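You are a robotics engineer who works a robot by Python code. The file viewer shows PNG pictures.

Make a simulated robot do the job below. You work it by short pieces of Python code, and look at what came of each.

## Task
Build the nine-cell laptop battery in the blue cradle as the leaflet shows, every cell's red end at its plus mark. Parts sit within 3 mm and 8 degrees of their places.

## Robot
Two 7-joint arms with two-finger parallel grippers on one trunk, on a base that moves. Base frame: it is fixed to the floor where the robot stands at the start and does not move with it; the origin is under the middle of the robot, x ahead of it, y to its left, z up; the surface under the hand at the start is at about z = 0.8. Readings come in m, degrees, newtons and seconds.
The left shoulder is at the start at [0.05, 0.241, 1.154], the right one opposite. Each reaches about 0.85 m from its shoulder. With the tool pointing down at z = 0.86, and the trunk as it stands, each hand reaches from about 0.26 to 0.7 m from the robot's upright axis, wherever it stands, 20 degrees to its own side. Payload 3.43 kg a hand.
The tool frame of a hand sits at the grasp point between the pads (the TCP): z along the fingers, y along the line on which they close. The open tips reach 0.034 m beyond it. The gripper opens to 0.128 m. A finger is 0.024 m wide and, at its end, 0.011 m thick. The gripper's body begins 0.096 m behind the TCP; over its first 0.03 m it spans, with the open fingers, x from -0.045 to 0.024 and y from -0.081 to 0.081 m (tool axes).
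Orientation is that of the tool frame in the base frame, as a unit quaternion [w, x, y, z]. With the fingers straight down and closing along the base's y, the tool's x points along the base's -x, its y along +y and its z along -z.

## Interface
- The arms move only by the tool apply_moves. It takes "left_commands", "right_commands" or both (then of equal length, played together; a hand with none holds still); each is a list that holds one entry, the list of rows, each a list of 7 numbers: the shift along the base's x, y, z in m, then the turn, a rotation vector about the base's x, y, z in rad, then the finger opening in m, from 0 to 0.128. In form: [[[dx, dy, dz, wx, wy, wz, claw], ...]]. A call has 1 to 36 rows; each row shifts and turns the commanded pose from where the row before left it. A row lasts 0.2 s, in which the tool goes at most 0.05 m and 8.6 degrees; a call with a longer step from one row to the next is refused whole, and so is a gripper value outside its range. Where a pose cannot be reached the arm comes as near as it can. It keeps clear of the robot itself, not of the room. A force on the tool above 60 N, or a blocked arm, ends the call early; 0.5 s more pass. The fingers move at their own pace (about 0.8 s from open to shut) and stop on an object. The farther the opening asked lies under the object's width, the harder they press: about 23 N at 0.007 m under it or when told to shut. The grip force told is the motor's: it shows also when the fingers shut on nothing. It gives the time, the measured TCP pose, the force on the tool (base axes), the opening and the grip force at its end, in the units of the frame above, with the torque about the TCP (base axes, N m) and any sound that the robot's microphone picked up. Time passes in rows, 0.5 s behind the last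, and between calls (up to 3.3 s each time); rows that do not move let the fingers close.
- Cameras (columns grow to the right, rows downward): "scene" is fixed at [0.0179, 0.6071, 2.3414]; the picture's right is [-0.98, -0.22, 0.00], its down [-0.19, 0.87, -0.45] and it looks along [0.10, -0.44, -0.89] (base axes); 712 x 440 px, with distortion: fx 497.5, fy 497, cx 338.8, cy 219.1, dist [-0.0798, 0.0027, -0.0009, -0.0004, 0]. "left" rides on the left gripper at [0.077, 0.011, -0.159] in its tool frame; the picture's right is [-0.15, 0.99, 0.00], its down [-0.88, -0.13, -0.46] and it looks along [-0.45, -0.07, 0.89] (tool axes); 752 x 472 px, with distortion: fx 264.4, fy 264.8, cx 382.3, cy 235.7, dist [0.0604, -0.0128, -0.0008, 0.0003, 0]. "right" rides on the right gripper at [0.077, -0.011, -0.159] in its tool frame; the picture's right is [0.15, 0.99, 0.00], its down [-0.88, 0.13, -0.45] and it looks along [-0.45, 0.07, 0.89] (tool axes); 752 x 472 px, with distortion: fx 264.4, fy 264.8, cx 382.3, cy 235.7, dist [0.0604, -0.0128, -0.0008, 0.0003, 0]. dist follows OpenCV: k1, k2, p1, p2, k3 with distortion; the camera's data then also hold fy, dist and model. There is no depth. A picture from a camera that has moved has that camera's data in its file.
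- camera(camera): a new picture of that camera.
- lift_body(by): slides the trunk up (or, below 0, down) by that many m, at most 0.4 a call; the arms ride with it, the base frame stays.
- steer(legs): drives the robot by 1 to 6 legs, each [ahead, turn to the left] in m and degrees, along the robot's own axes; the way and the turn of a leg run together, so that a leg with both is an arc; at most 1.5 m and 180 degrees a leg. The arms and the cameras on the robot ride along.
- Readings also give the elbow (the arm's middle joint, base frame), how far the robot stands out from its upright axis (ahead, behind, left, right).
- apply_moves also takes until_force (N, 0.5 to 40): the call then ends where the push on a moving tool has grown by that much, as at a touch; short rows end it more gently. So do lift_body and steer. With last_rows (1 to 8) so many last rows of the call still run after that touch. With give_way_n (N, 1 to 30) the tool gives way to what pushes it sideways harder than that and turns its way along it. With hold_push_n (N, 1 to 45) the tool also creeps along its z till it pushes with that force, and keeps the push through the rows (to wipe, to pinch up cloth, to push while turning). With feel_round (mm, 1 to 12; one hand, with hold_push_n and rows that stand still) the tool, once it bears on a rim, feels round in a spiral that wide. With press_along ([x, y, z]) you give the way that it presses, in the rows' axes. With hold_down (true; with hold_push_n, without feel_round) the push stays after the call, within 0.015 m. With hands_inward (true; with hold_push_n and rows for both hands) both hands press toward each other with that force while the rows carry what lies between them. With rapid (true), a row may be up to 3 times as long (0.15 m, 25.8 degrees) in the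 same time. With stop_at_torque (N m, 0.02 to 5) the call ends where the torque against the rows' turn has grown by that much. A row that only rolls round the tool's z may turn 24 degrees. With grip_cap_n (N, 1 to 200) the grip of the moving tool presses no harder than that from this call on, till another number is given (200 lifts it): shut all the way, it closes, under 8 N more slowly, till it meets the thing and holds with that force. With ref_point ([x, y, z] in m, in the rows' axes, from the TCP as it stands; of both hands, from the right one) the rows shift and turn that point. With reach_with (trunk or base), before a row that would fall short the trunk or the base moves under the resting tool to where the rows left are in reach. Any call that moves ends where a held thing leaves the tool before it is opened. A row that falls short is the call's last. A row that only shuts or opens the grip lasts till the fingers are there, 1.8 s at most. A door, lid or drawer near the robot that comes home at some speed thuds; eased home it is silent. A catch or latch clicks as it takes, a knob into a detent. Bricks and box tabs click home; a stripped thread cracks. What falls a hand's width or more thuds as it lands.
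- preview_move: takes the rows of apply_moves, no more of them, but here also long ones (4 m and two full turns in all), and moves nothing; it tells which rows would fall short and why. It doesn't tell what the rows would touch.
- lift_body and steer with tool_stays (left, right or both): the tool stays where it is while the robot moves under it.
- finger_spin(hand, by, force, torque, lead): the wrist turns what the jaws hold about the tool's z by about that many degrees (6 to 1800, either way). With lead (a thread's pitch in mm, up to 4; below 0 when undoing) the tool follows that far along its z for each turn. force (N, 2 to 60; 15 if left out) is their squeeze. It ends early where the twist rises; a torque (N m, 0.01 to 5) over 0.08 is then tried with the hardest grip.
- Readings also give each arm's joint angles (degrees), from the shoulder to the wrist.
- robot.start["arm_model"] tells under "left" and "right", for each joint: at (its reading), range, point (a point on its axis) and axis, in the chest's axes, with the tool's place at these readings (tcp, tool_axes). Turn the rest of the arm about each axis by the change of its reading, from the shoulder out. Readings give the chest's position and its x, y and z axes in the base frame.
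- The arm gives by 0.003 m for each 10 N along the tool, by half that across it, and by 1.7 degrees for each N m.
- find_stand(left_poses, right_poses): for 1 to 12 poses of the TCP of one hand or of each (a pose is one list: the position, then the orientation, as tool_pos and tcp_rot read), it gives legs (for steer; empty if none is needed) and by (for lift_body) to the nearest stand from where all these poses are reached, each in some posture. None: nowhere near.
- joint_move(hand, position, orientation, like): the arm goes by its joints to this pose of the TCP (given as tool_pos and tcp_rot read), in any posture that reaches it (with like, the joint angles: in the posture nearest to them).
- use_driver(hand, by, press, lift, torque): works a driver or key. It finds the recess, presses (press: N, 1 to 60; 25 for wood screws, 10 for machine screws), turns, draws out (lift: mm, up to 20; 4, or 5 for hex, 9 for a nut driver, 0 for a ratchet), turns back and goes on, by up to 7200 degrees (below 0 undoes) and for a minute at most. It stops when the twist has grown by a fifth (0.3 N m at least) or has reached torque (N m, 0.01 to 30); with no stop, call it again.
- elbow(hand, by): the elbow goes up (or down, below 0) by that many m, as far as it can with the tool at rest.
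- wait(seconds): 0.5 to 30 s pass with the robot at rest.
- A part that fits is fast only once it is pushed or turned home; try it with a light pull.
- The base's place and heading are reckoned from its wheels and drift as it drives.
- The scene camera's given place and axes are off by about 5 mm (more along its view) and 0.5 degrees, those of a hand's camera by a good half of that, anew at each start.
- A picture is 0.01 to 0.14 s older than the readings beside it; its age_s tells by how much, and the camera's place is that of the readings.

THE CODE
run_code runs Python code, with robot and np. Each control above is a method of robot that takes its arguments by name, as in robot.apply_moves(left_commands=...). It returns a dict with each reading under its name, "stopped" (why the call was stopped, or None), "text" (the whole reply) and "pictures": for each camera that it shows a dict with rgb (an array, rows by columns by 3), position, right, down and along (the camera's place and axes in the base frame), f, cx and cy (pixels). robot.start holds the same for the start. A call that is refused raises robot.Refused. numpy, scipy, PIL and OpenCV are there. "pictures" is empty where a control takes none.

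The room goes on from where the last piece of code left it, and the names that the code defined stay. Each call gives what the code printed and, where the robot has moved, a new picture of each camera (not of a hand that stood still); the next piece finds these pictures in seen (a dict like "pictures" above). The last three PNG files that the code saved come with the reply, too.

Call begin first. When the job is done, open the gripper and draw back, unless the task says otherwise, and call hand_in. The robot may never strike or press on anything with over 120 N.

Request:
begin()

```text
The code runs in /workdir/runs/start0.
time: 0.0
left_tool_pos: [0.4884, 0.2126, 1.057]
left_tcp_rot: [0.001, 0.0, 1.0, 0.0]
left_wrist_force: [0.5, 0.3, 0.2]
left_moment: [-0.03, 0.03, -0.03]
left_gripper_width: 0.1281
left_finger_force: 0.0
left_joint angles: [99.3, 39.7, -77.9, 89.5, -82.7, 108.0, -128.2]
left_elbow: [0.2971, 0.4221, 1.1991]
right_tool_pos: [0.5059, -0.1235, 1.0842]
right_tcp_rot: [0.0, 0.0, 1.0, 0.001]
right_wrist_force: [-0.9, 0.2, 0.9]
right_moment: [-0.03, 0.03, 0.01]
right_gripper_width: 0.128
right_finger_force: 0.0
right_joint angles: [103.2, 24.2, -79.2, 78.0, -81.1, 108.1, -123.6]
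right_elbow: [0.3311, -0.3485, 1.2275]
trunk travel left (down, up): [-0.325, 0.076]
robot x, y, heading: [0.0, -0.0012, -0.1]
stands out: [0.553, 0.28, 0.492, 0.418]
chest position: [-0.0012, -0.0004, 1.1535]
chest axes: [[1.0, 0.0, 0.0], [0.0, 1.0, 0.0], [0.0, 0.0, 1.0]]
at 0 s; pictures: scene, right, left
```

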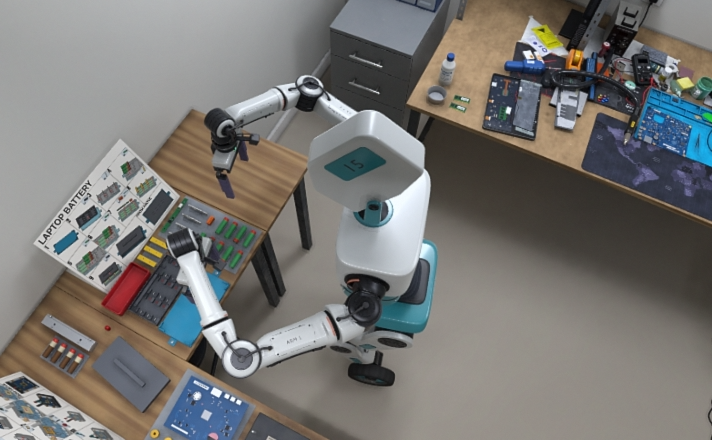

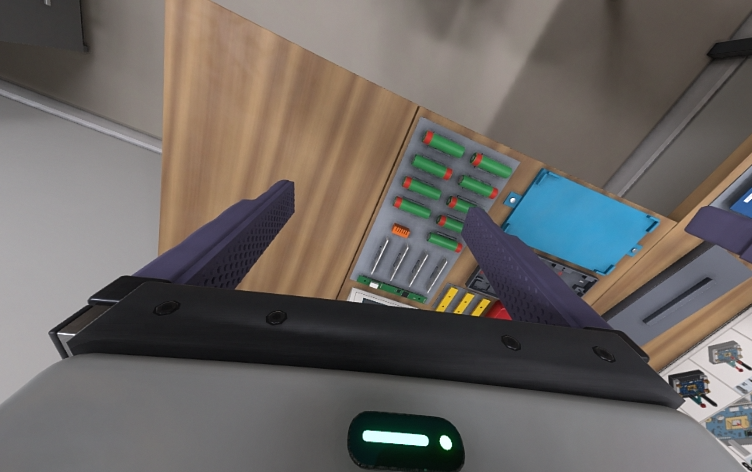

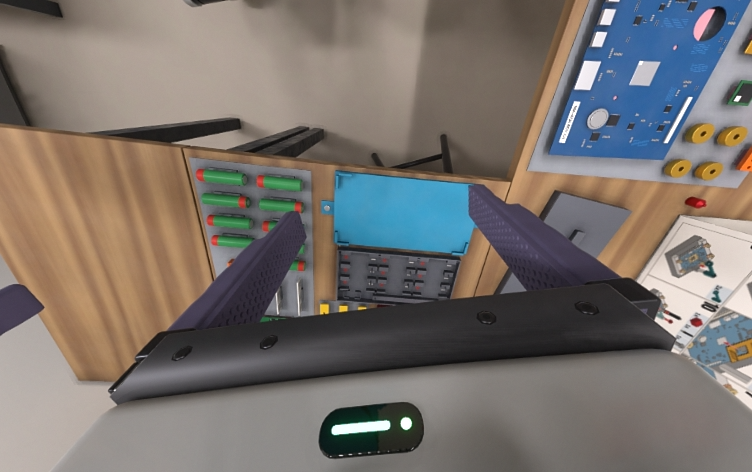

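```python
import numpy as np, cv2
from PIL import Image
print(robot.start.keys())
P=robot.start['pictures']
for k,v in P.items():
    print(k,{a:(b if a!='rgb' else b.shape) for a,b in v.items()})
im=Image.fromarray(P['scene']['rgb']).crop((20,120,280,380)).resize((1300,1300),Image.LANCZOS); im.save('s.png')
print(robot.start['arm_model'])
print(robot.start['text'])
```

```text
dict_keys(['stopped', 'text', 'time', 'left_tool_pos', 'left_tcp_rot', 'left_wrist_force', 'left_moment', 'left_gripper_width', 'left_finger_force', 'left_joint angles', 'left_elbow', 'right_tool_pos', 'right_tcp_rot', 'right_wrist_force', 'right_moment', 'right_gripper_width', 'right_finger_force', 'right_joint angles', 'right_elbow', 'trunk travel left (down, up)', 'robot x, y, heading', 'stands out', 'chest position', 'chest axes', 'pictures', 'arm_model'])
scene {'position': array([0.0179, 0.6071, 2.3414]), 'right': array([-0.9763, -0.2166,  0.    ]), 'down': array([-0.1929,  0.8694, -0.4549]), 'along': array([ 0.0985, -0.4441, -0.8906]), 'f': 497.5, 'cx': 338.8, 'cy': 219.1, 'fy': 497.0, 'dist': array([-0.0798,  0.0027, -0.0009, -0.0004,  0.    ]), 'model': 'radial', 'age_s': 0.053, 'rgb': (440, 712, 3)}
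right {'position': array([ 0.4289, -0.1365,  1.2436]), 'right': array([-1.456e-01,  9.893e-01,  2.000e-04]), 'down': array([0.8801, 0.1295, 0.4568]), 'along': array([ 0.452 ,  0.0667, -0.8895]), 'f': 264.4, 'cx': 382.3, 'cy': 235.7, 'fy': 264.8, 'dist': array([ 0.0604, -0.0128, -0.0008,  0.0003,  0.    ]), 'model': 'radial', 'age_s': 0.038, 'rgb': (472, 752, 3)}
left {'position': array([0.4128, 0.2252, 1.2152]), 'right': array([1.466e-01, 9.892e-01, 3.000e-04]), 'down': array([ 0.8802, -0.1306,  0.4563]), 'along': array([ 0.4514, -0.0666, -0.8898]), 'f': 264.4, 'cx': 382.3, 'cy': 235.7, 'fy': 264.8, 'dist': array([ 0.0604, -0.0128, -0.0008,  0.0003,  0.    ]), 'model': 'radial', 'age_s': 0.038, 'rgb': (472, 752, 3)}
{'left': {'at': [99.27, 39.67, -77.87, 89.5, -82.67, 107.98, -128.22], 'range': [[-66.0, 170.0], [-23.0, 147.0], [-147.0, 147.0], [2.0, 144.0], [-164.0, 164.0], [-115.0, 115.0], [-172.0, 172.0]], 'point': [[0.05, 0.1768, 0.0], [0.05, 0.2412, 0.0], [0.1206, 0.3005, 0.0115], [0.2971, 0.424, 0.0446], [0.3687, 0.3652, 0.0767], [0.4889, 0.2128, 0.1397], [0.4889, 0.2128, 0.0847]], 'axis': [[0.0, -1.0, 0.0], [-0.1612, 0.0, 0.9869], [-0.7596, -0.6384, -0.124], [0.2899, -0.1617, -0.9433], [-0.5888, 0.7469, -0.309], [0.7853, 0.6191, 0.0], [-0.0002, 0.0003, 1.0]], 'slides': [False, False, False, False, False, False, False], 'tcp': [0.4889, 0.2128, -0.0963], 'tool_axes': [[-1.0, -0.0006, -0.0002], [-0.0006, 1.0, -0.0003], [0.0002, -0.0003, -1.0]]}, 'right': {'at': [103.2, 24.16, -79.15, 77.96, -81.15, 108.13, -123.58], 'range': [[-66.0, 170.0], [-23.0, 147.0], [-147.0, 147.0], [2.0, 144.0], [-164.0, 164.0], [-115.0, 115.0], [-172.0, 172.0]], 'point': [[0.05, -0.1767, 0.0], [0.05, -0.2411, 0.0], [0.1326, -0.2792, 0.0194], [0.3323, -0.3501, 0.0701], [0.3988, -0.2859, 0.103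], [0.5061, -0.1245, 0.1667], [0.5061, -0.1245, 0.1117]], 'axis': [[0.0, -1.0, 0.0], [0.2284, 0.0, -0.9736], [0.8883, -0.4092, 0.2084], [-0.2993, -0.1717, 0.9386], [0.526, 0.791, 0.3124], [-0.8327, 0.5537, -0.0002], [0.0009, 0.0009, -1.0]], 'slides': [False, False, False, False, False, False, False], 'tcp': [0.5063, -0.1243, -0.0693], 'tool_axes': [[-1.0, 0.0008, -0.0009], [0.0008, 1.0, 0.0009], [0.0009, 0.0009, -1.0]]}}
time: 0.0
left_tool_pos: [0.4884, 0.2126, 1.057]
left_tcp_rot: [0.001, 0.0, 1.0, 0.0]
left_wrist_force: [0.5, 0.3, 0.2]
left_moment: [-0.03, 0.03, -0.03]
left_gripper_width: 0.1281
left_finger_force: 0.0
left_joint angles: [99.3, 39.7, -77.9, 89.5, -82.7, 108.0, -128.2]
left_elbow: [0.2971, 0.4221, 1.1991]
right_tool_pos: [0.5059, -0.1235, 1.0842]
right_tcp_rot: [0.0, 0.0, 1.0, 0.001]
right_wrist_force: [-0.9, 0.2, 0.9]
right_moment: [-0.03, 0.03, 0.01]
right_gripper_width: 0.128
right_finger_force: 0.0
right_joint angles: [103.2, 24.2, -79.2, 78.0, -81.1, 108.1, -123.6]
right_elbow: [0.3311, -0.3485, 1.2275]
trunk travel left (down, up): [-0.325, 0.076]
robot x, y, heading: [0.0, -0.0012, -0.1]
stands out: [0.553, 0.28, 0.492, 0.418]
chest position: [-0.0012, -0.0004, 1.1535]
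chest axes: [[1.0, 0.0, 0.0], [0.0, 1.0, 0.0], [0.0, 0.0, 1.0]]
at 0 s; pictures: s.png
```

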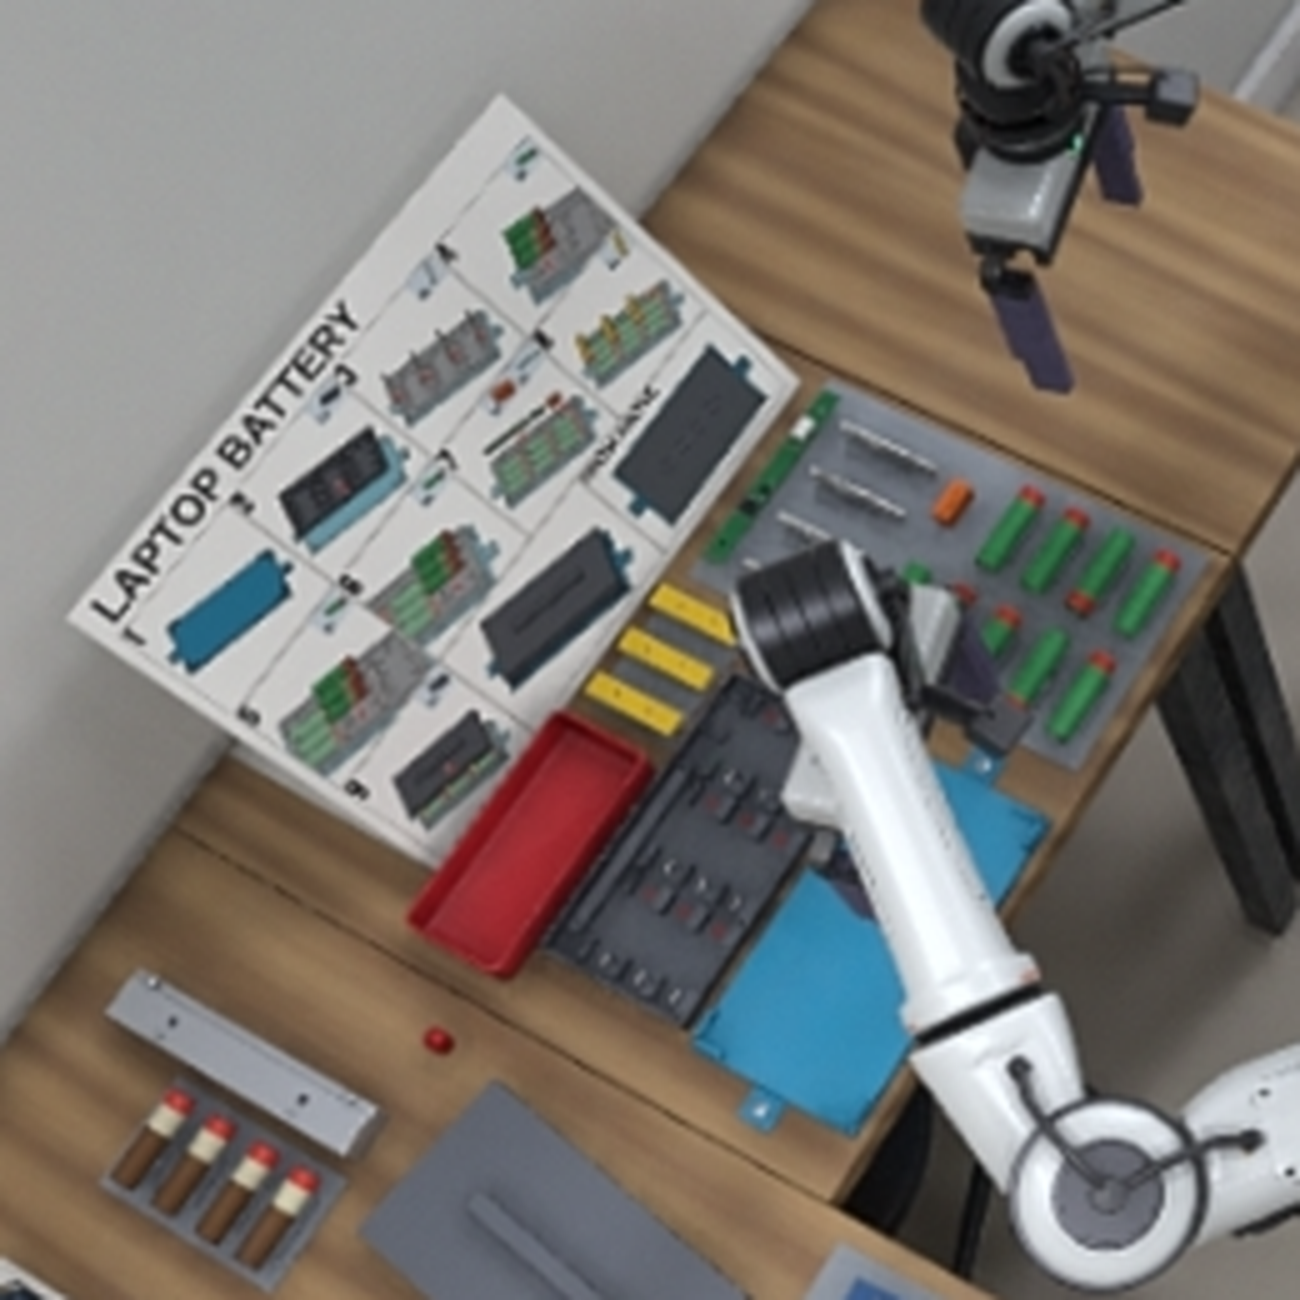

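```python
from scipy.spatial.transform import Rotation as R
def Kd(c): return np.array([[c['f'],0,c['cx']],[0,c.get('fy',c['f']),c['cy']],[0,0,1.]]), np.array(c['dist'],float)
def Rc(c): return np.array([c['right'],c['down'],c['along']],float)
def ray(c,u,v):
    K,d=Kd(c)
    p=cv2.undistortPointsIter(np.array([[[u,v]]],float),K,d,None,None,(3,50,1e-9))[0,0]
    r=Rc(c).T@np.array([p[0],p[1],1.]); return r/np.linalg.norm(r)
def hit(c,u,v,z=0.8):
    r=ray(c,u,v); p=np.array(c['position']); return p+r*(z-p[2])/r[2]
def proj(c,X):
    X=np.atleast_2d(np.array(X,float)); K,d=Kd(c)
    Y=(X-np.array(c['position']))@Rc(c).T
    return cv2.projectPoints(Y,np.zeros(3),np.zeros(3),K,d)[0][:,0]
def tri(obs):
    A=np.zeros((3,3));b=np.zeros(3)
    for c,u,v in obs:
        r=ray(c,u,v);M=np.eye(3)-np.outer(r,r);A+=M;b+=M@np.array(c['position'])
    X=np.linalg.solve(A,b)
    return X,[np.round(proj(c,X)[0]-[u,v],1) for c,u,v in obs]
s=P['scene']
def sc(u,v,z=0.8): return hit(s,20+u/5,120+v/5,z).round(3)
for n,(u,v) in dict(leafBL=(435,865),leafBR=(798,382),trayFR=(830,382),trayNR=(1215,555),trayNL=(1075,770),crNL=(855,1135),crNR=(1048,825),crFL=(695,1050),redFL=(410,920),redNR=(652,765),baseFL=(548,945),lidc=(500,1085),tabNL=(835,1200),tabNR=(1235,555),tabFL=(170,825)).items(): print(n,sc(u,v))
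for z in (0.85,0.9,0.95,1.0,1.05): print(z,sc(68,618,z),sc(500,95,z))
Image.fromarray(P['left']['rgb']).resize((1504,944),Image.LANCZOS).save('l.png')
Image.fromarray(P['right']['rgb']).resize((1504,944),Image.LANCZOS).save('r.png')
```

```text
leafBL [0.874 0.271 0.8  ]
leafBR [ 0.766 -0.127  0.8  ]
trayFR [ 0.744 -0.132  0.8  ]
trayNR [ 0.433 -0.06   0.8  ]
trayNL [0.479 0.112 0.8  ]
crNL [0.54  0.375 0.8  ]
crNR [0.485 0.153 0.8  ]
crFL [0.658 0.347 0.8  ]
redFL [0.875 0.31  0.8  ]
redNR [0.758 0.172 0.8  ]
baseFL [0.778 0.305 0.8  ]
lidc [0.773 0.398 0.8  ]
tabNL [0.539 0.416 0.8  ]
tabNR [ 0.42  -0.063  0.8  ]
tabFL [1.065 0.288 0.8  ]
0.85 [1.171 0.179 0.85 ] [ 1.054 -0.288  0.85 ]
0.9 [1.133 0.193 0.9  ] [ 1.019 -0.258  0.9  ]
0.95 [1.094 0.208 0.95 ] [ 0.985 -0.228  0.95 ]
1.0 [1.055 0.222 1.   ] [ 0.95  -0.198  1.   ]
1.05 [1.017 0.236 1.05 ] [ 0.915 -0.168  1.05 ]
at 0 s; pictures: l.png, r.png
```

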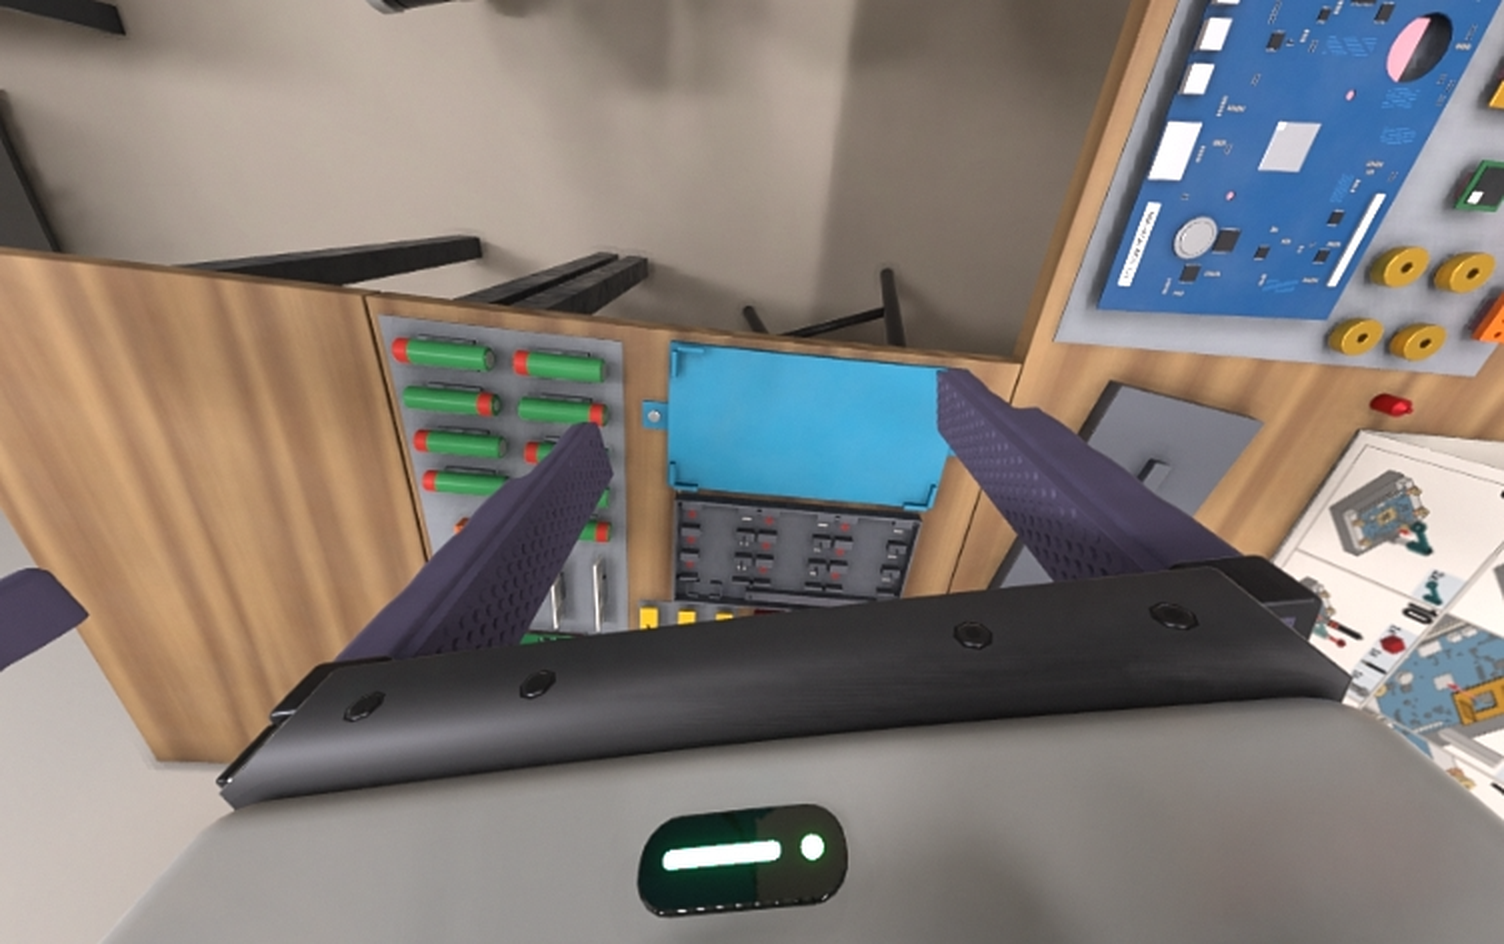

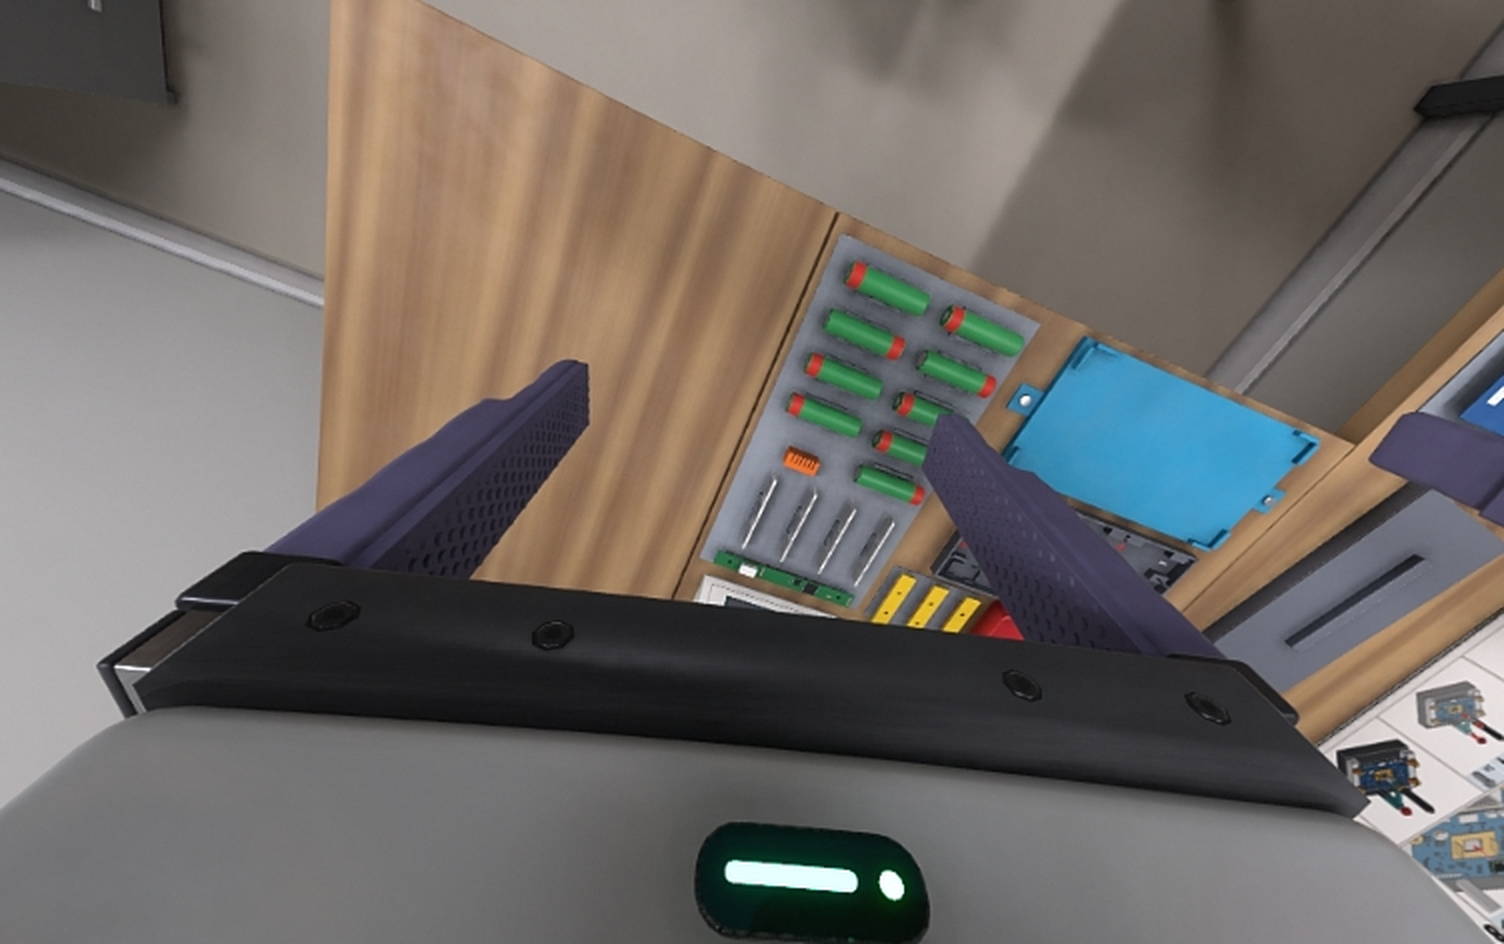

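```python
ST={'last':robot.start}
def rd(r=None):
    r=r or ST['last']; return r
def pose(h):
    r=ST['last']; q=r[h+'_tcp_rot']
    return np.array(r[h+'_tool_pos'],float), R.from_quat([q[1],q[2],q[3],q[0]])
R0=R.from_matrix(np.diag([-1.,1,-1]))
def ori(yaw=0,pitch=0,roll=0):
    return R.from_euler('z',yaw,degrees=True)*R.from_euler('y',-pitch,degrees=True)*R.from_euler('x',roll,degrees=True)*R0
def quat(r):
    q=r.as_quat(); return [float(q[3]),float(q[0]),float(q[1]),float(q[2])]
CL={'left':0.128,'right':0.128}
def rows_to(h,pos=None,rot=None,claw=None,step=0.03,ang=6,frm=None,nmin=1):
    p,r=frm if frm is not None else pose(h)
    pos=p if pos is None else np.array(pos,float); rot=r if rot is None else rot
    d=pos-p; w=(rot*r.inv()).as_rotvec()
    n=int(max(nmin,np.ceil(np.linalg.norm(d)/step),np.ceil(np.degrees(np.linalg.norm(w))/ang)))
    c=CL[h] if claw is None else claw
    return [[*map(float,d/n),*map(float,w/n),float(c)] for _ in range(n)]
def brief(h,r=None):
    r=r or ST['last']; p,ro=pose(h)
    e=(ro*R0.inv()).as_euler('ZYX',degrees=True)
    print(h,'t',r['time'],'pos',p.round(4),'ypr',np.round([e[0],-e[1],e[2]],1),'F',r[h+'_wrist_force'],'M',r[h+'_moment'],'w',r[h+'_gripper_width'],'gf',r[h+'_finger_force'],'stop',r['stopped'], [ (k,r[k]) for k in r if 'sound' in k or 'heard' in k])
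def send(h,rows,**kw):
    out=None
    for i in range(0,len(rows),36):
        out=robot.apply_moves(**{h+'_commands':[rows[i:i+36]]},**kw)
        ST['last']=out; CL[h]=rows[min(i+35,len(rows)-1)][6]
        if out['stopped']: break
    return out
def goto(h,pos=None,rot=None,claw=None,step=0.03,ang=6,quiet=False,**kw):
    out=send(h,rows_to(h,pos,rot,claw,step,ang),**kw)
    if not quiet or out['stopped']: brief(h)
    return out
def prev(h,pos=None,rot=None):
    rows=rows_to(h,pos,rot,step=0.05,ang=8)
    o=robot.preview_move(**{h+'_commands':[rows]}); print(o['text']); return o
def cam(n):
    o=robot.camera(camera=n); return o['pictures'][n]
def save(c,name,box=None,s=2,flip=False):
    im=Image.fromarray(c['rgb'])
    if box: im=im.crop(box)
    im=im.resize((int(im.width*s),int(im.height*s)),Image.LANCZOS)
    if flip: im=im.rotate(180)
    im.save(name)
L0,Rr0=P['left'],P['right']
print(tri([(L0,654/2,415/2),(Rr0,1026/2,400/2)]))
print(tri([(L0,380/2,316/2),(Rr0,842/2,235/2)]))
print(tri([(L0,623/2,342/2),(Rr0,1040/2,323/2)]))
print(tri([(L0,366/2,295/2),(Rr0,838/2,211/2)]))
prev('right',[0.68,0.0,1.1],ori(-14,45))
```

```text
(array([0.55440837, 0.11113626, 0.80189078]), [array([-0.4, -1.5]), array([-0.2,  1.5])])
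(array([ 0.44980954, -0.07373631,  0.79641989]), [array([-1.1, -2.1]), array([-0.3,  2.3])])
(array([0.49246978, 0.10045016, 0.79644251]), [array([-0.7, -2.4]), array([-0.5,  2.3])])
(array([ 0.434564  , -0.07968021,  0.79187857]), [array([-1.2, -2.2]), array([-0.3,  2.4])])
every row is in reach
at 0 s; pictures: scene
```

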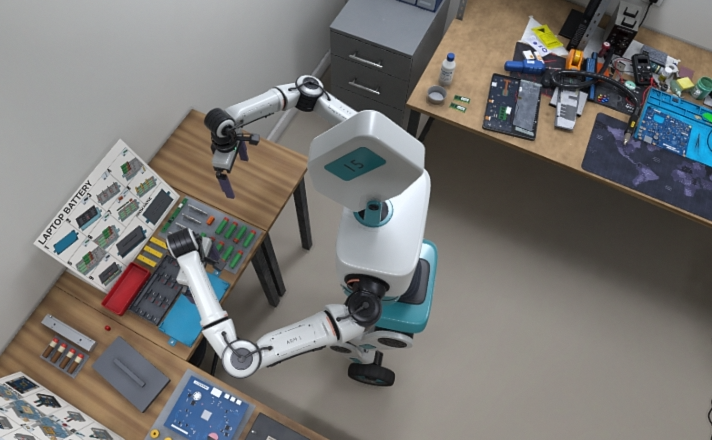

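```python
goto('left',[0.45,0.33,1.08])
o=goto('right',[0.70,0.02,1.06],ori(-14,50))
c=cam('right'); V1=c; save(c,'a.png',s=2,flip=True)
```

```text
left t 1.5 pos [0.4514 0.332  1.0813] ypr [ 0.   0.2 -0.1] F [-1.0, -0.4, -0.3] M [0.0, 0.04, -0.02] w 0.1281 gf 0.1 stop None []
right t 3.9 pos [0.7021 0.0176 1.0616] ypr [-13.9  50.4  -0.2] F [0.2, 0.5, 0.2] M [0.0, -0.04, 0.0] w 0.128 gf 0.0 stop None []
at 4 s; pictures: scene, right, left, a.png
```

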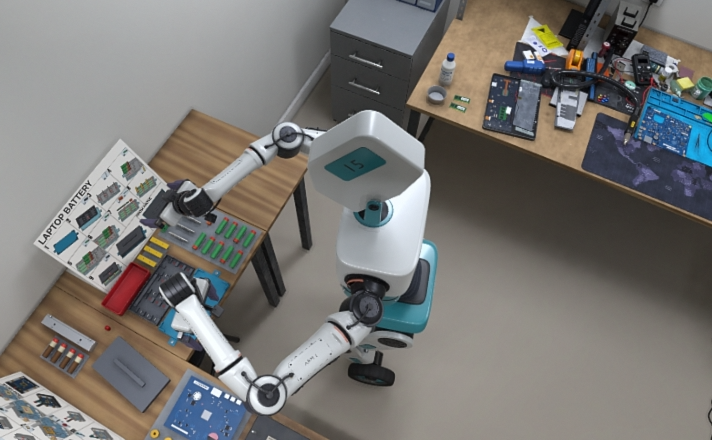

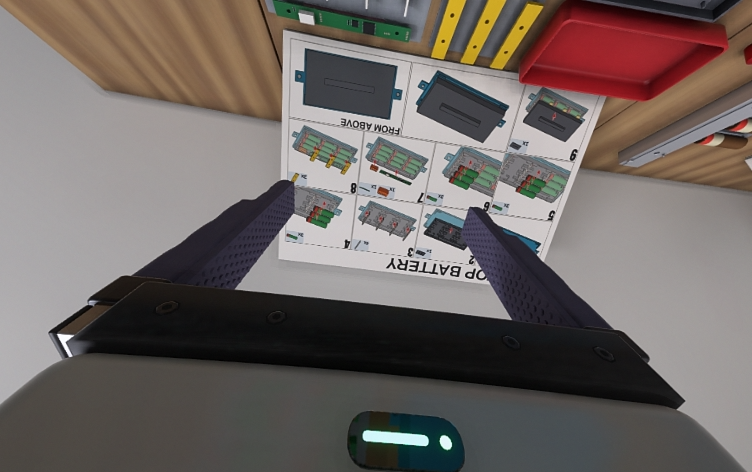

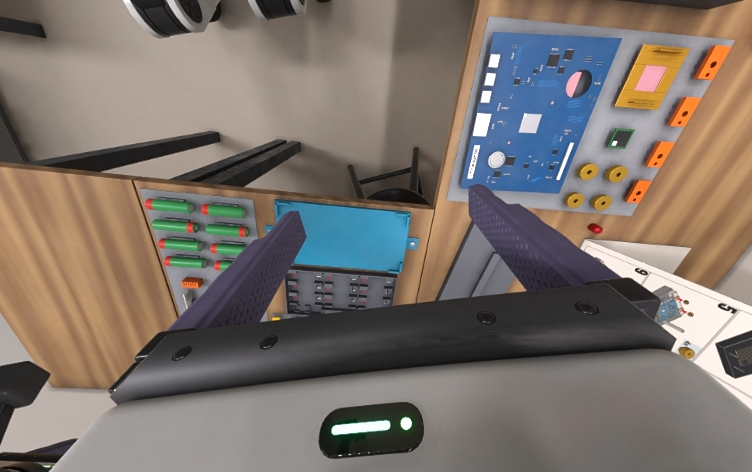

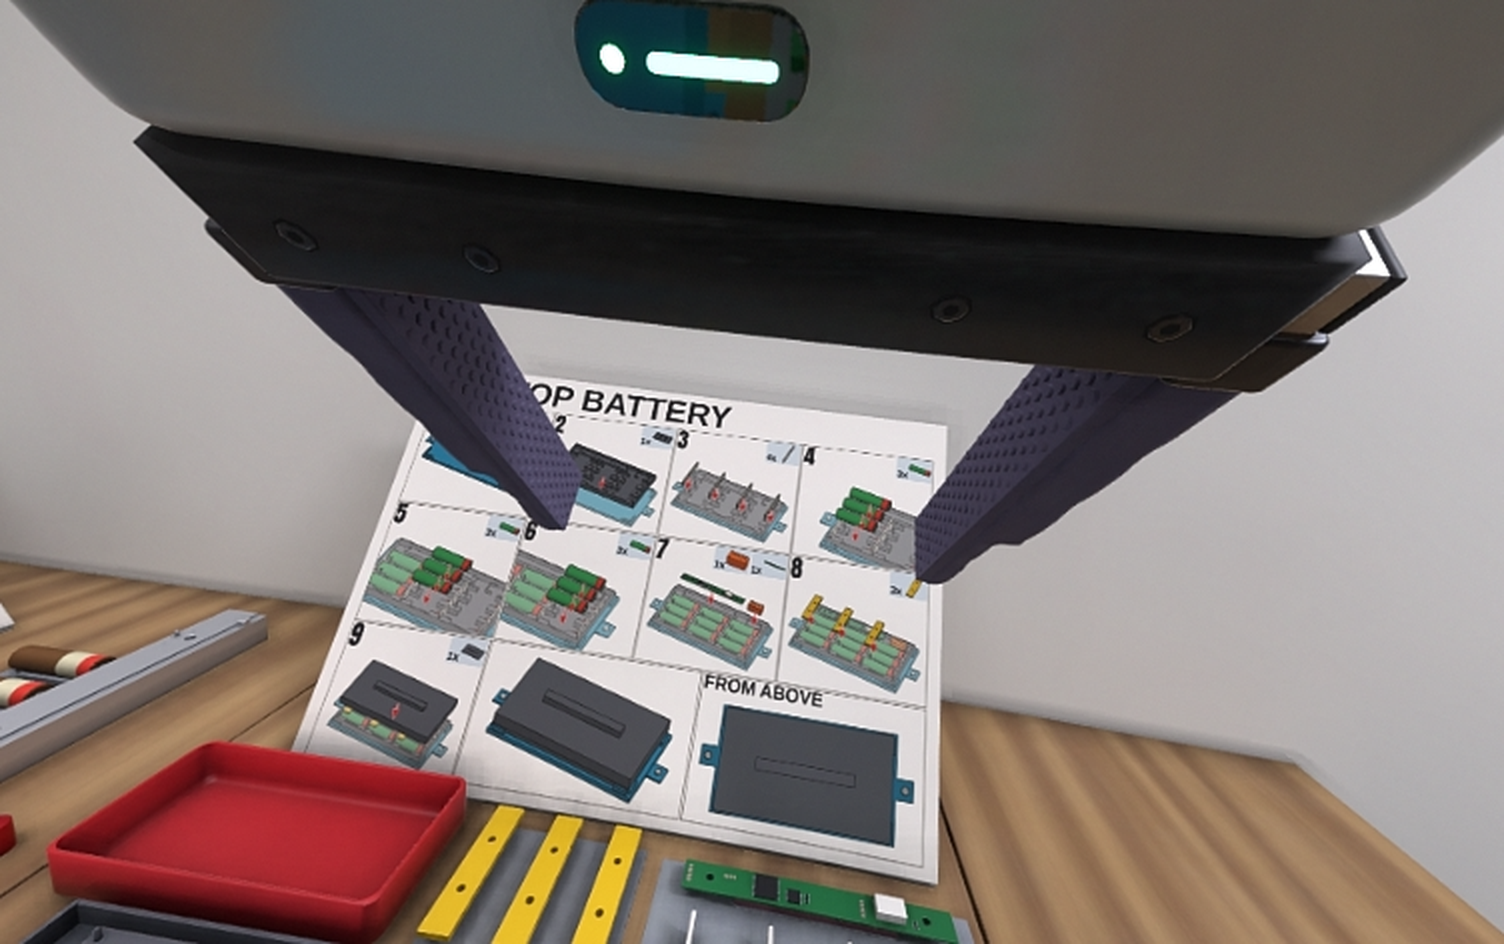

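```python
def unf(u,v,s=2): return (752-u/s-0.5, 472-v/s-0.5)
print(tri([(V1,*unf(947,426)),(P['scene'],20+500/5,120+95/5)]))
print(tri([(V1,*unf(938,884)),(P['scene'],20+798/5,120+382/5)]))
print(hit(V1,*unf(938,884),0.797),hit(V1,*unf(470,797),0.797))
save(V1,'a.png',box=(260,20,620,290),s=4,flip=True)
```

```text
(array([ 0.901572  , -0.16481872,  1.0657131 ]), [array([ 5. , -0.1]), array([ 1.6, -1.5])])
(array([ 0.74204576, -0.11284621,  0.84435944]), [array([7.6, 2. ]), array([ 1.5, -1.5])])
[ 0.77776569 -0.15073503  0.797     ] [0.85274132 0.14377755 0.797     ]
at 4 s; pictures: a.png
```

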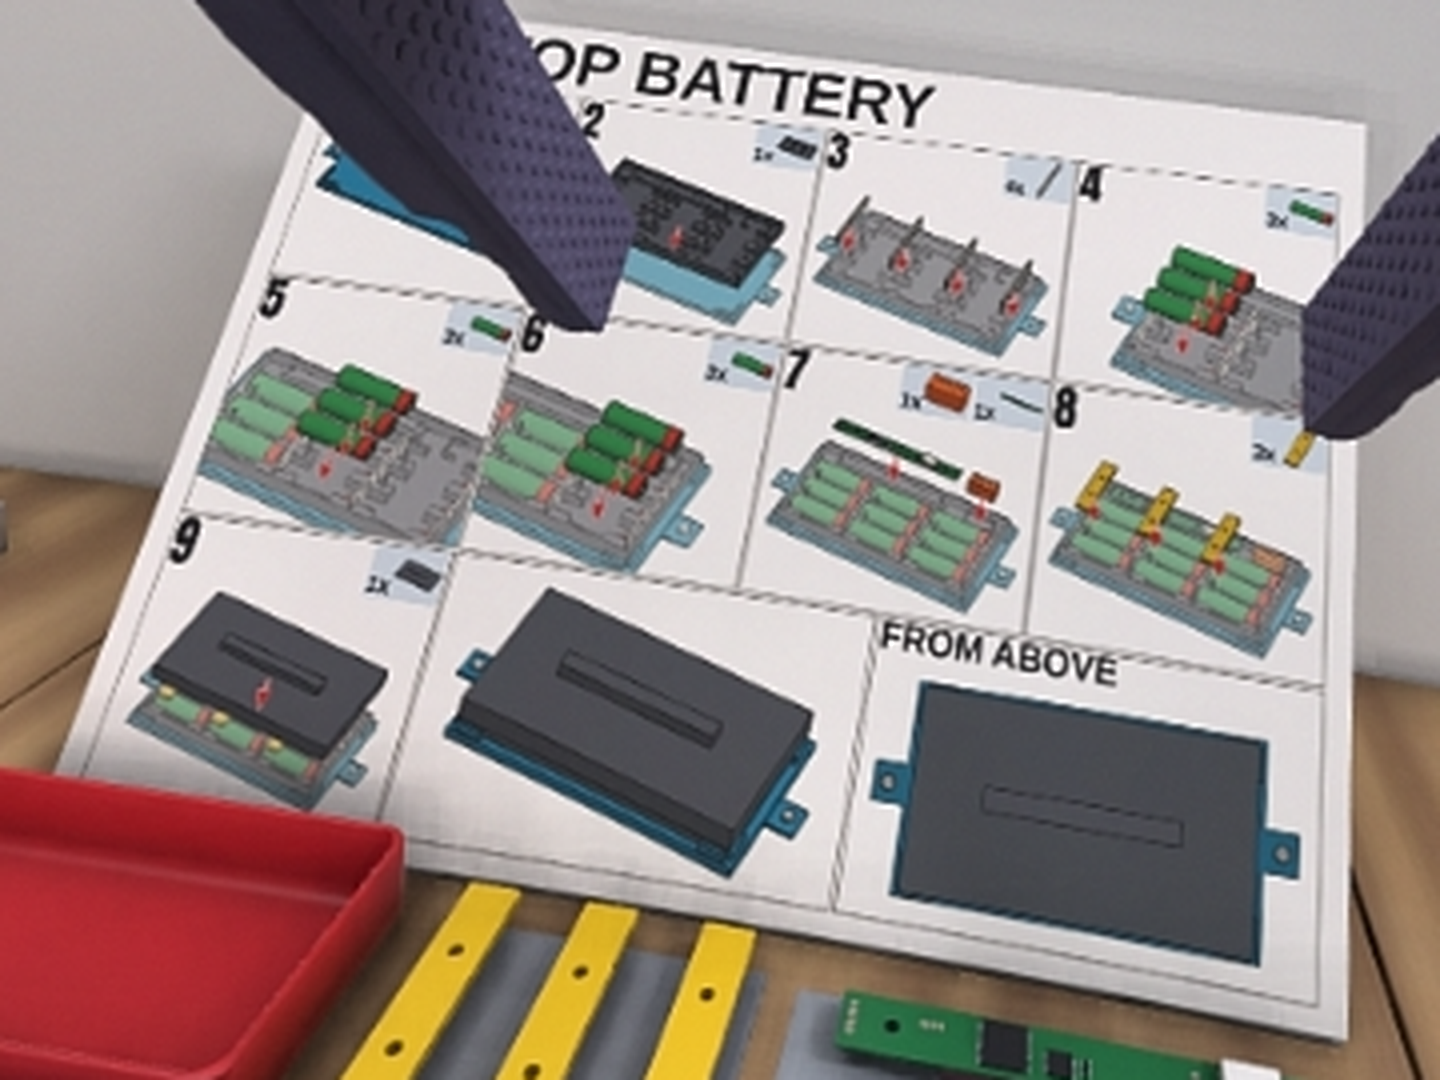

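```python
prev('right',[0.74,0.06,1.0],ori(-14,55))
o=goto('right',[0.74,0.06,1.0],ori(-14,55))
c=cam('right'); V2=c; save(c,'a.png',s=2,flip=True)
```

```text
right hand would fall short: row 2 (row 2: the arm would meet the robot's body; short by 0.029 m and 2.0 degrees; no clear posture reaches the last pose from here; it does with the base 0.1 m ahead and 0.0 to the left; it does with the tool turned by [17.0, -4.0, 24.0] degrees about the base axes; with reach_with the robot looks for a place from which the rows are in reach)
right t 5.0 pos [0.726  0.0477 1.0206] ypr [-14.   53.4  -0.3] F [-0.4, 0.6, 0.0] M [-0.02, -0.04, 0.02] w 0.128 gf 0.0 stop None []
at 5 s; pictures: scene, right, a.png
```

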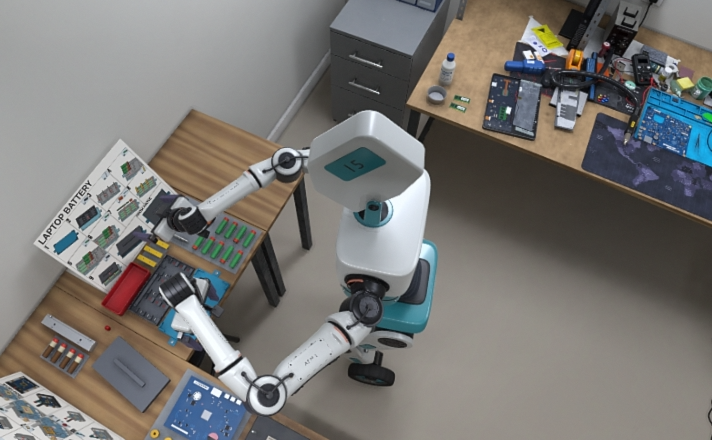

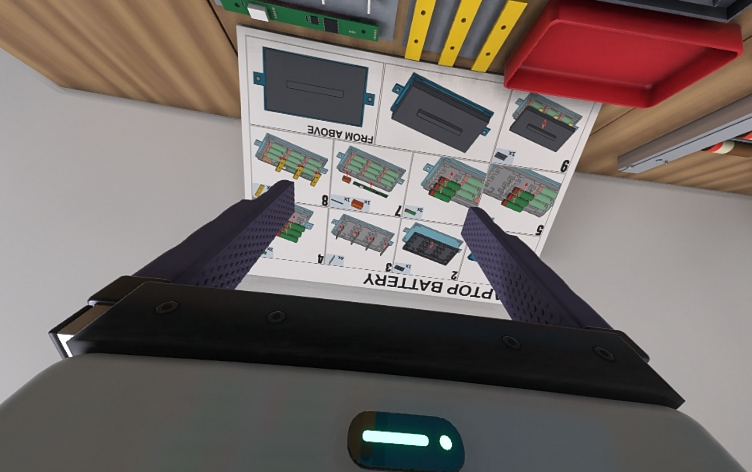

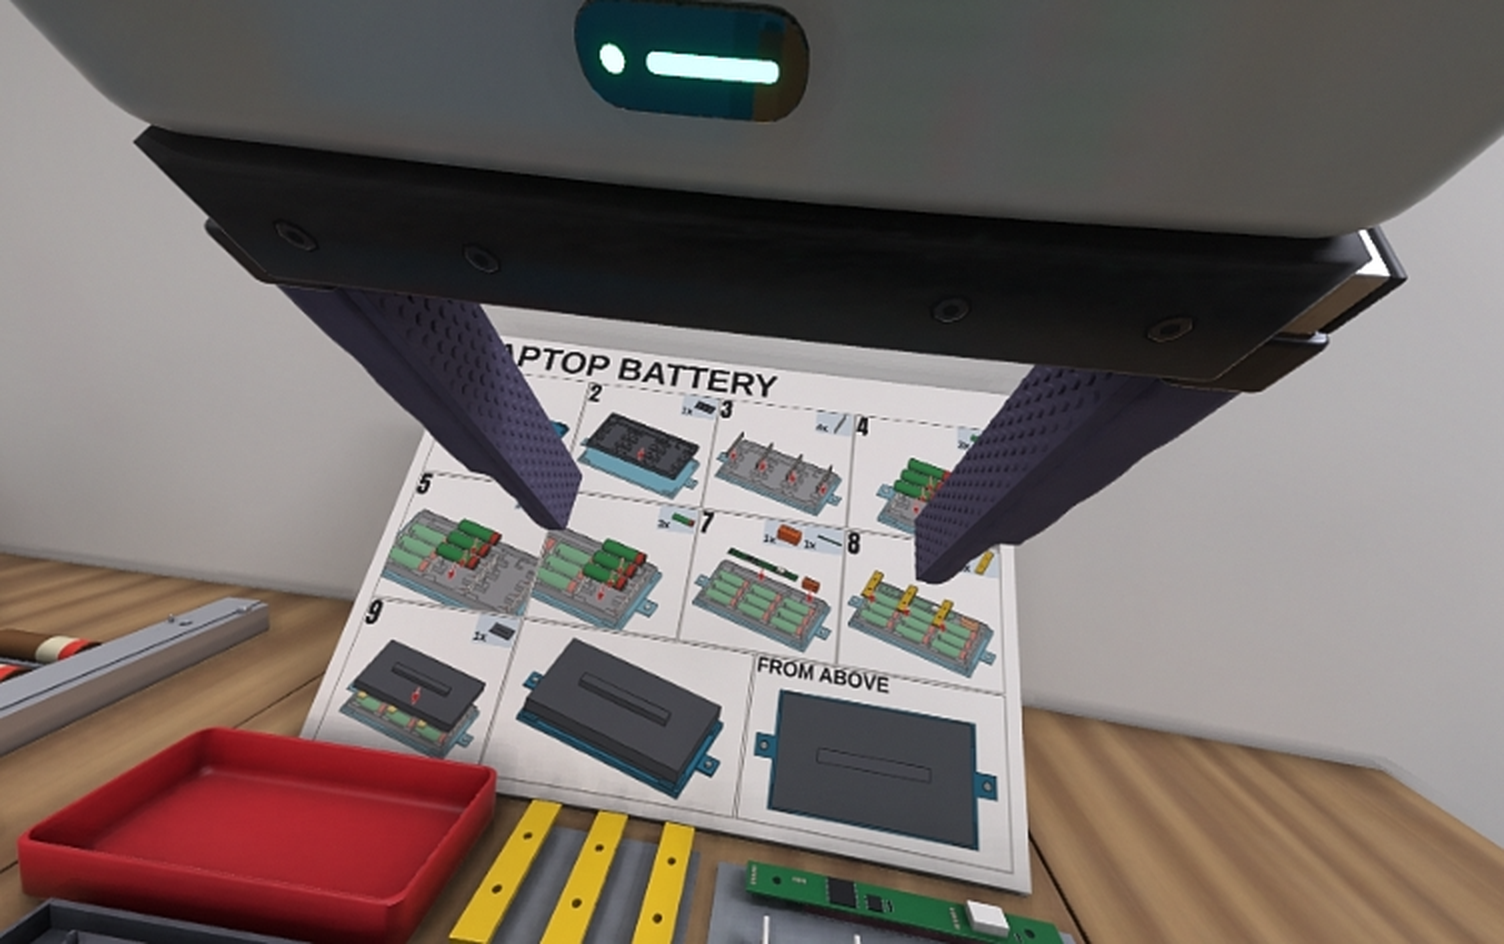

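```python
pairs=[((938,884),(1031,893)),((683,439),(727,409)),((809,457),(862,426)),((562,424),(596,393)),((401,514),(424,484)),((356,633),(373,612)),((797,567),(853,543)),((662,547),(706,521)),((724,706),(779,690))]
LP=[]
for a,b in pairs:
    X,e=tri([(V1,*unf(*a)),(V2,*unf(*b))]); LP.append(X); print(X.round(3),e)
LP=np.array(LP); m=LP.mean(0); n=np.linalg.svd(LP-m)[2][2]; n*=np.sign(n[2]); print(m,n)
print(ST['last']['text'])
```

```text
[ 0.784 -0.155  0.79 ] [array([-0.,  0.]), array([0., 0.])]
[0.969 0.02  1.028] [array([0.2, 0.2]), array([-0.2, -0.2])]
[ 0.937 -0.08   1.028] [array([0.4, 0.4]), array([-0.4, -0.4])]
[1.    0.122 1.026] [array([0.6, 0.4]), array([-0.6, -0.4])]
[0.975 0.236 0.947] [array([0.8, 0.3]), array([-0.9, -0.3])]
[0.948 0.256 0.859] [array([0.5, 0.2]), array([-0.6, -0.2])]
[ 0.905 -0.074  0.946] [array([0.1, 0.1]), array([-0.1, -0.2])]
[0.932 0.031 0.946] [array([0.2, 0.2]), array([-0.3, -0.3])]
[ 0.86  -0.02   0.857] [array([0.2, 0.4]), array([-0.3, -0.4])]
[0.92333411 0.03730473 0.93629915] [-0.84653282  0.2384566   0.47594185]
time: 5.0
left_tool_pos: [0.452, 0.3299, 1.0806]
left_tcp_rot: [0.001, 0.0, 1.0, 0.0]
left_wrist_force: [-0.7, 0.1, 0.7]
left_moment: [-0.05, 0.01, -0.01]
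left_gripper_width: 0.1281
left_finger_force: 0.1
left_joint angles: [110.7, 58.2, -87.9, 94.9, -76.9, 108.5, -140.9]
left_elbow: [0.2199, 0.4942, 1.2184]
right_tool_pos: [0.726, 0.0477, 1.0206]
right_tcp_rot: [0.446, 0.11, 0.887, -0.057]
right_wrist_force: [-0.4, 0.6, 0.0]
right_moment: [-0.02, -0.04, 0.02]
right_gripper_width: 0.128
right_finger_force: 0.0
right_joint angles: [95.4, -18.7, -103.1, 32.7, -126.2, 67.6, -103.1]
right_elbow: [0.3361, -0.124, 1.1747]
right hand out of reach, approached as far as the arm can: row 3 (row 3: the arm would meet the robot's body; short by 0.029 m and 2.0 degrees)
right joints allow a turn about the tool's z of: [170.0, -10.0]
trunk travel left (down, up): [-0.325, 0.076]
robot x, y, heading: [0.0, -0.0012, -0.1]
stands out: [0.778, 0.28, 0.557, 0.305]
chest position: [0.0009, 0.0002, 1.1526]
chest axes: [[1.0, 0.0, 0.0], [0.0, 1.0, -0.0002], [0.0, 0.0002, 1.0]]
at 5 s; pictures: none, as the robot has not moved
```

```python
goto('right',[0.55,-0.12,1.08],ori(-14,0))
cl=cam('left')
for n,(u,v) in dict(leg1=(217,135),leg2a=(286,142),leg2b=(299,147),st1=(349,166),st2=(416,149),wheel1=(165,30),wheel2=(280,15)).items(): print(n,hit(cl,u,v,0.0).round(3))
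for n,(u,v) in dict(edge1=(134,179),edge2=(434,207),edgeL=(478,0),e0=(0,165)).items(): print(n,hit(cl,u,v,0.795).round(3))
save(cl,'a.png',s=2,flip=True)
save(cam('scene'),'b.png',box=(150,150,480,440),s=4)
```

```text
right t 7.2 pos [ 0.5537 -0.1215  1.078 ] ypr [-13.9  -0.1   0.6] F [0.6, -0.2, 0.7] M [0.01, 0.05, 0.0] w 0.128 gf 0.1 stop None []
leg1 [ 0.415 -0.387  0.   ]
leg2a [ 0.481 -0.105  0.   ]
leg2b [ 0.508 -0.055  0.   ]
st1 [0.621 0.148 0.   ]
st2 [0.591 0.46  0.   ]
wheel1 [ 0.057 -0.412  0.   ]
wheel2 [0.068 0.013 0.   ]
edge1 [ 0.436 -0.08   0.795]
edge2 [0.555 0.407 0.795]
edgeL [0.287 0.475 0.795]
e0 [ 0.388 -0.268  0.795]
at 7 s; pictures: scene, right, a.png, b.png
```

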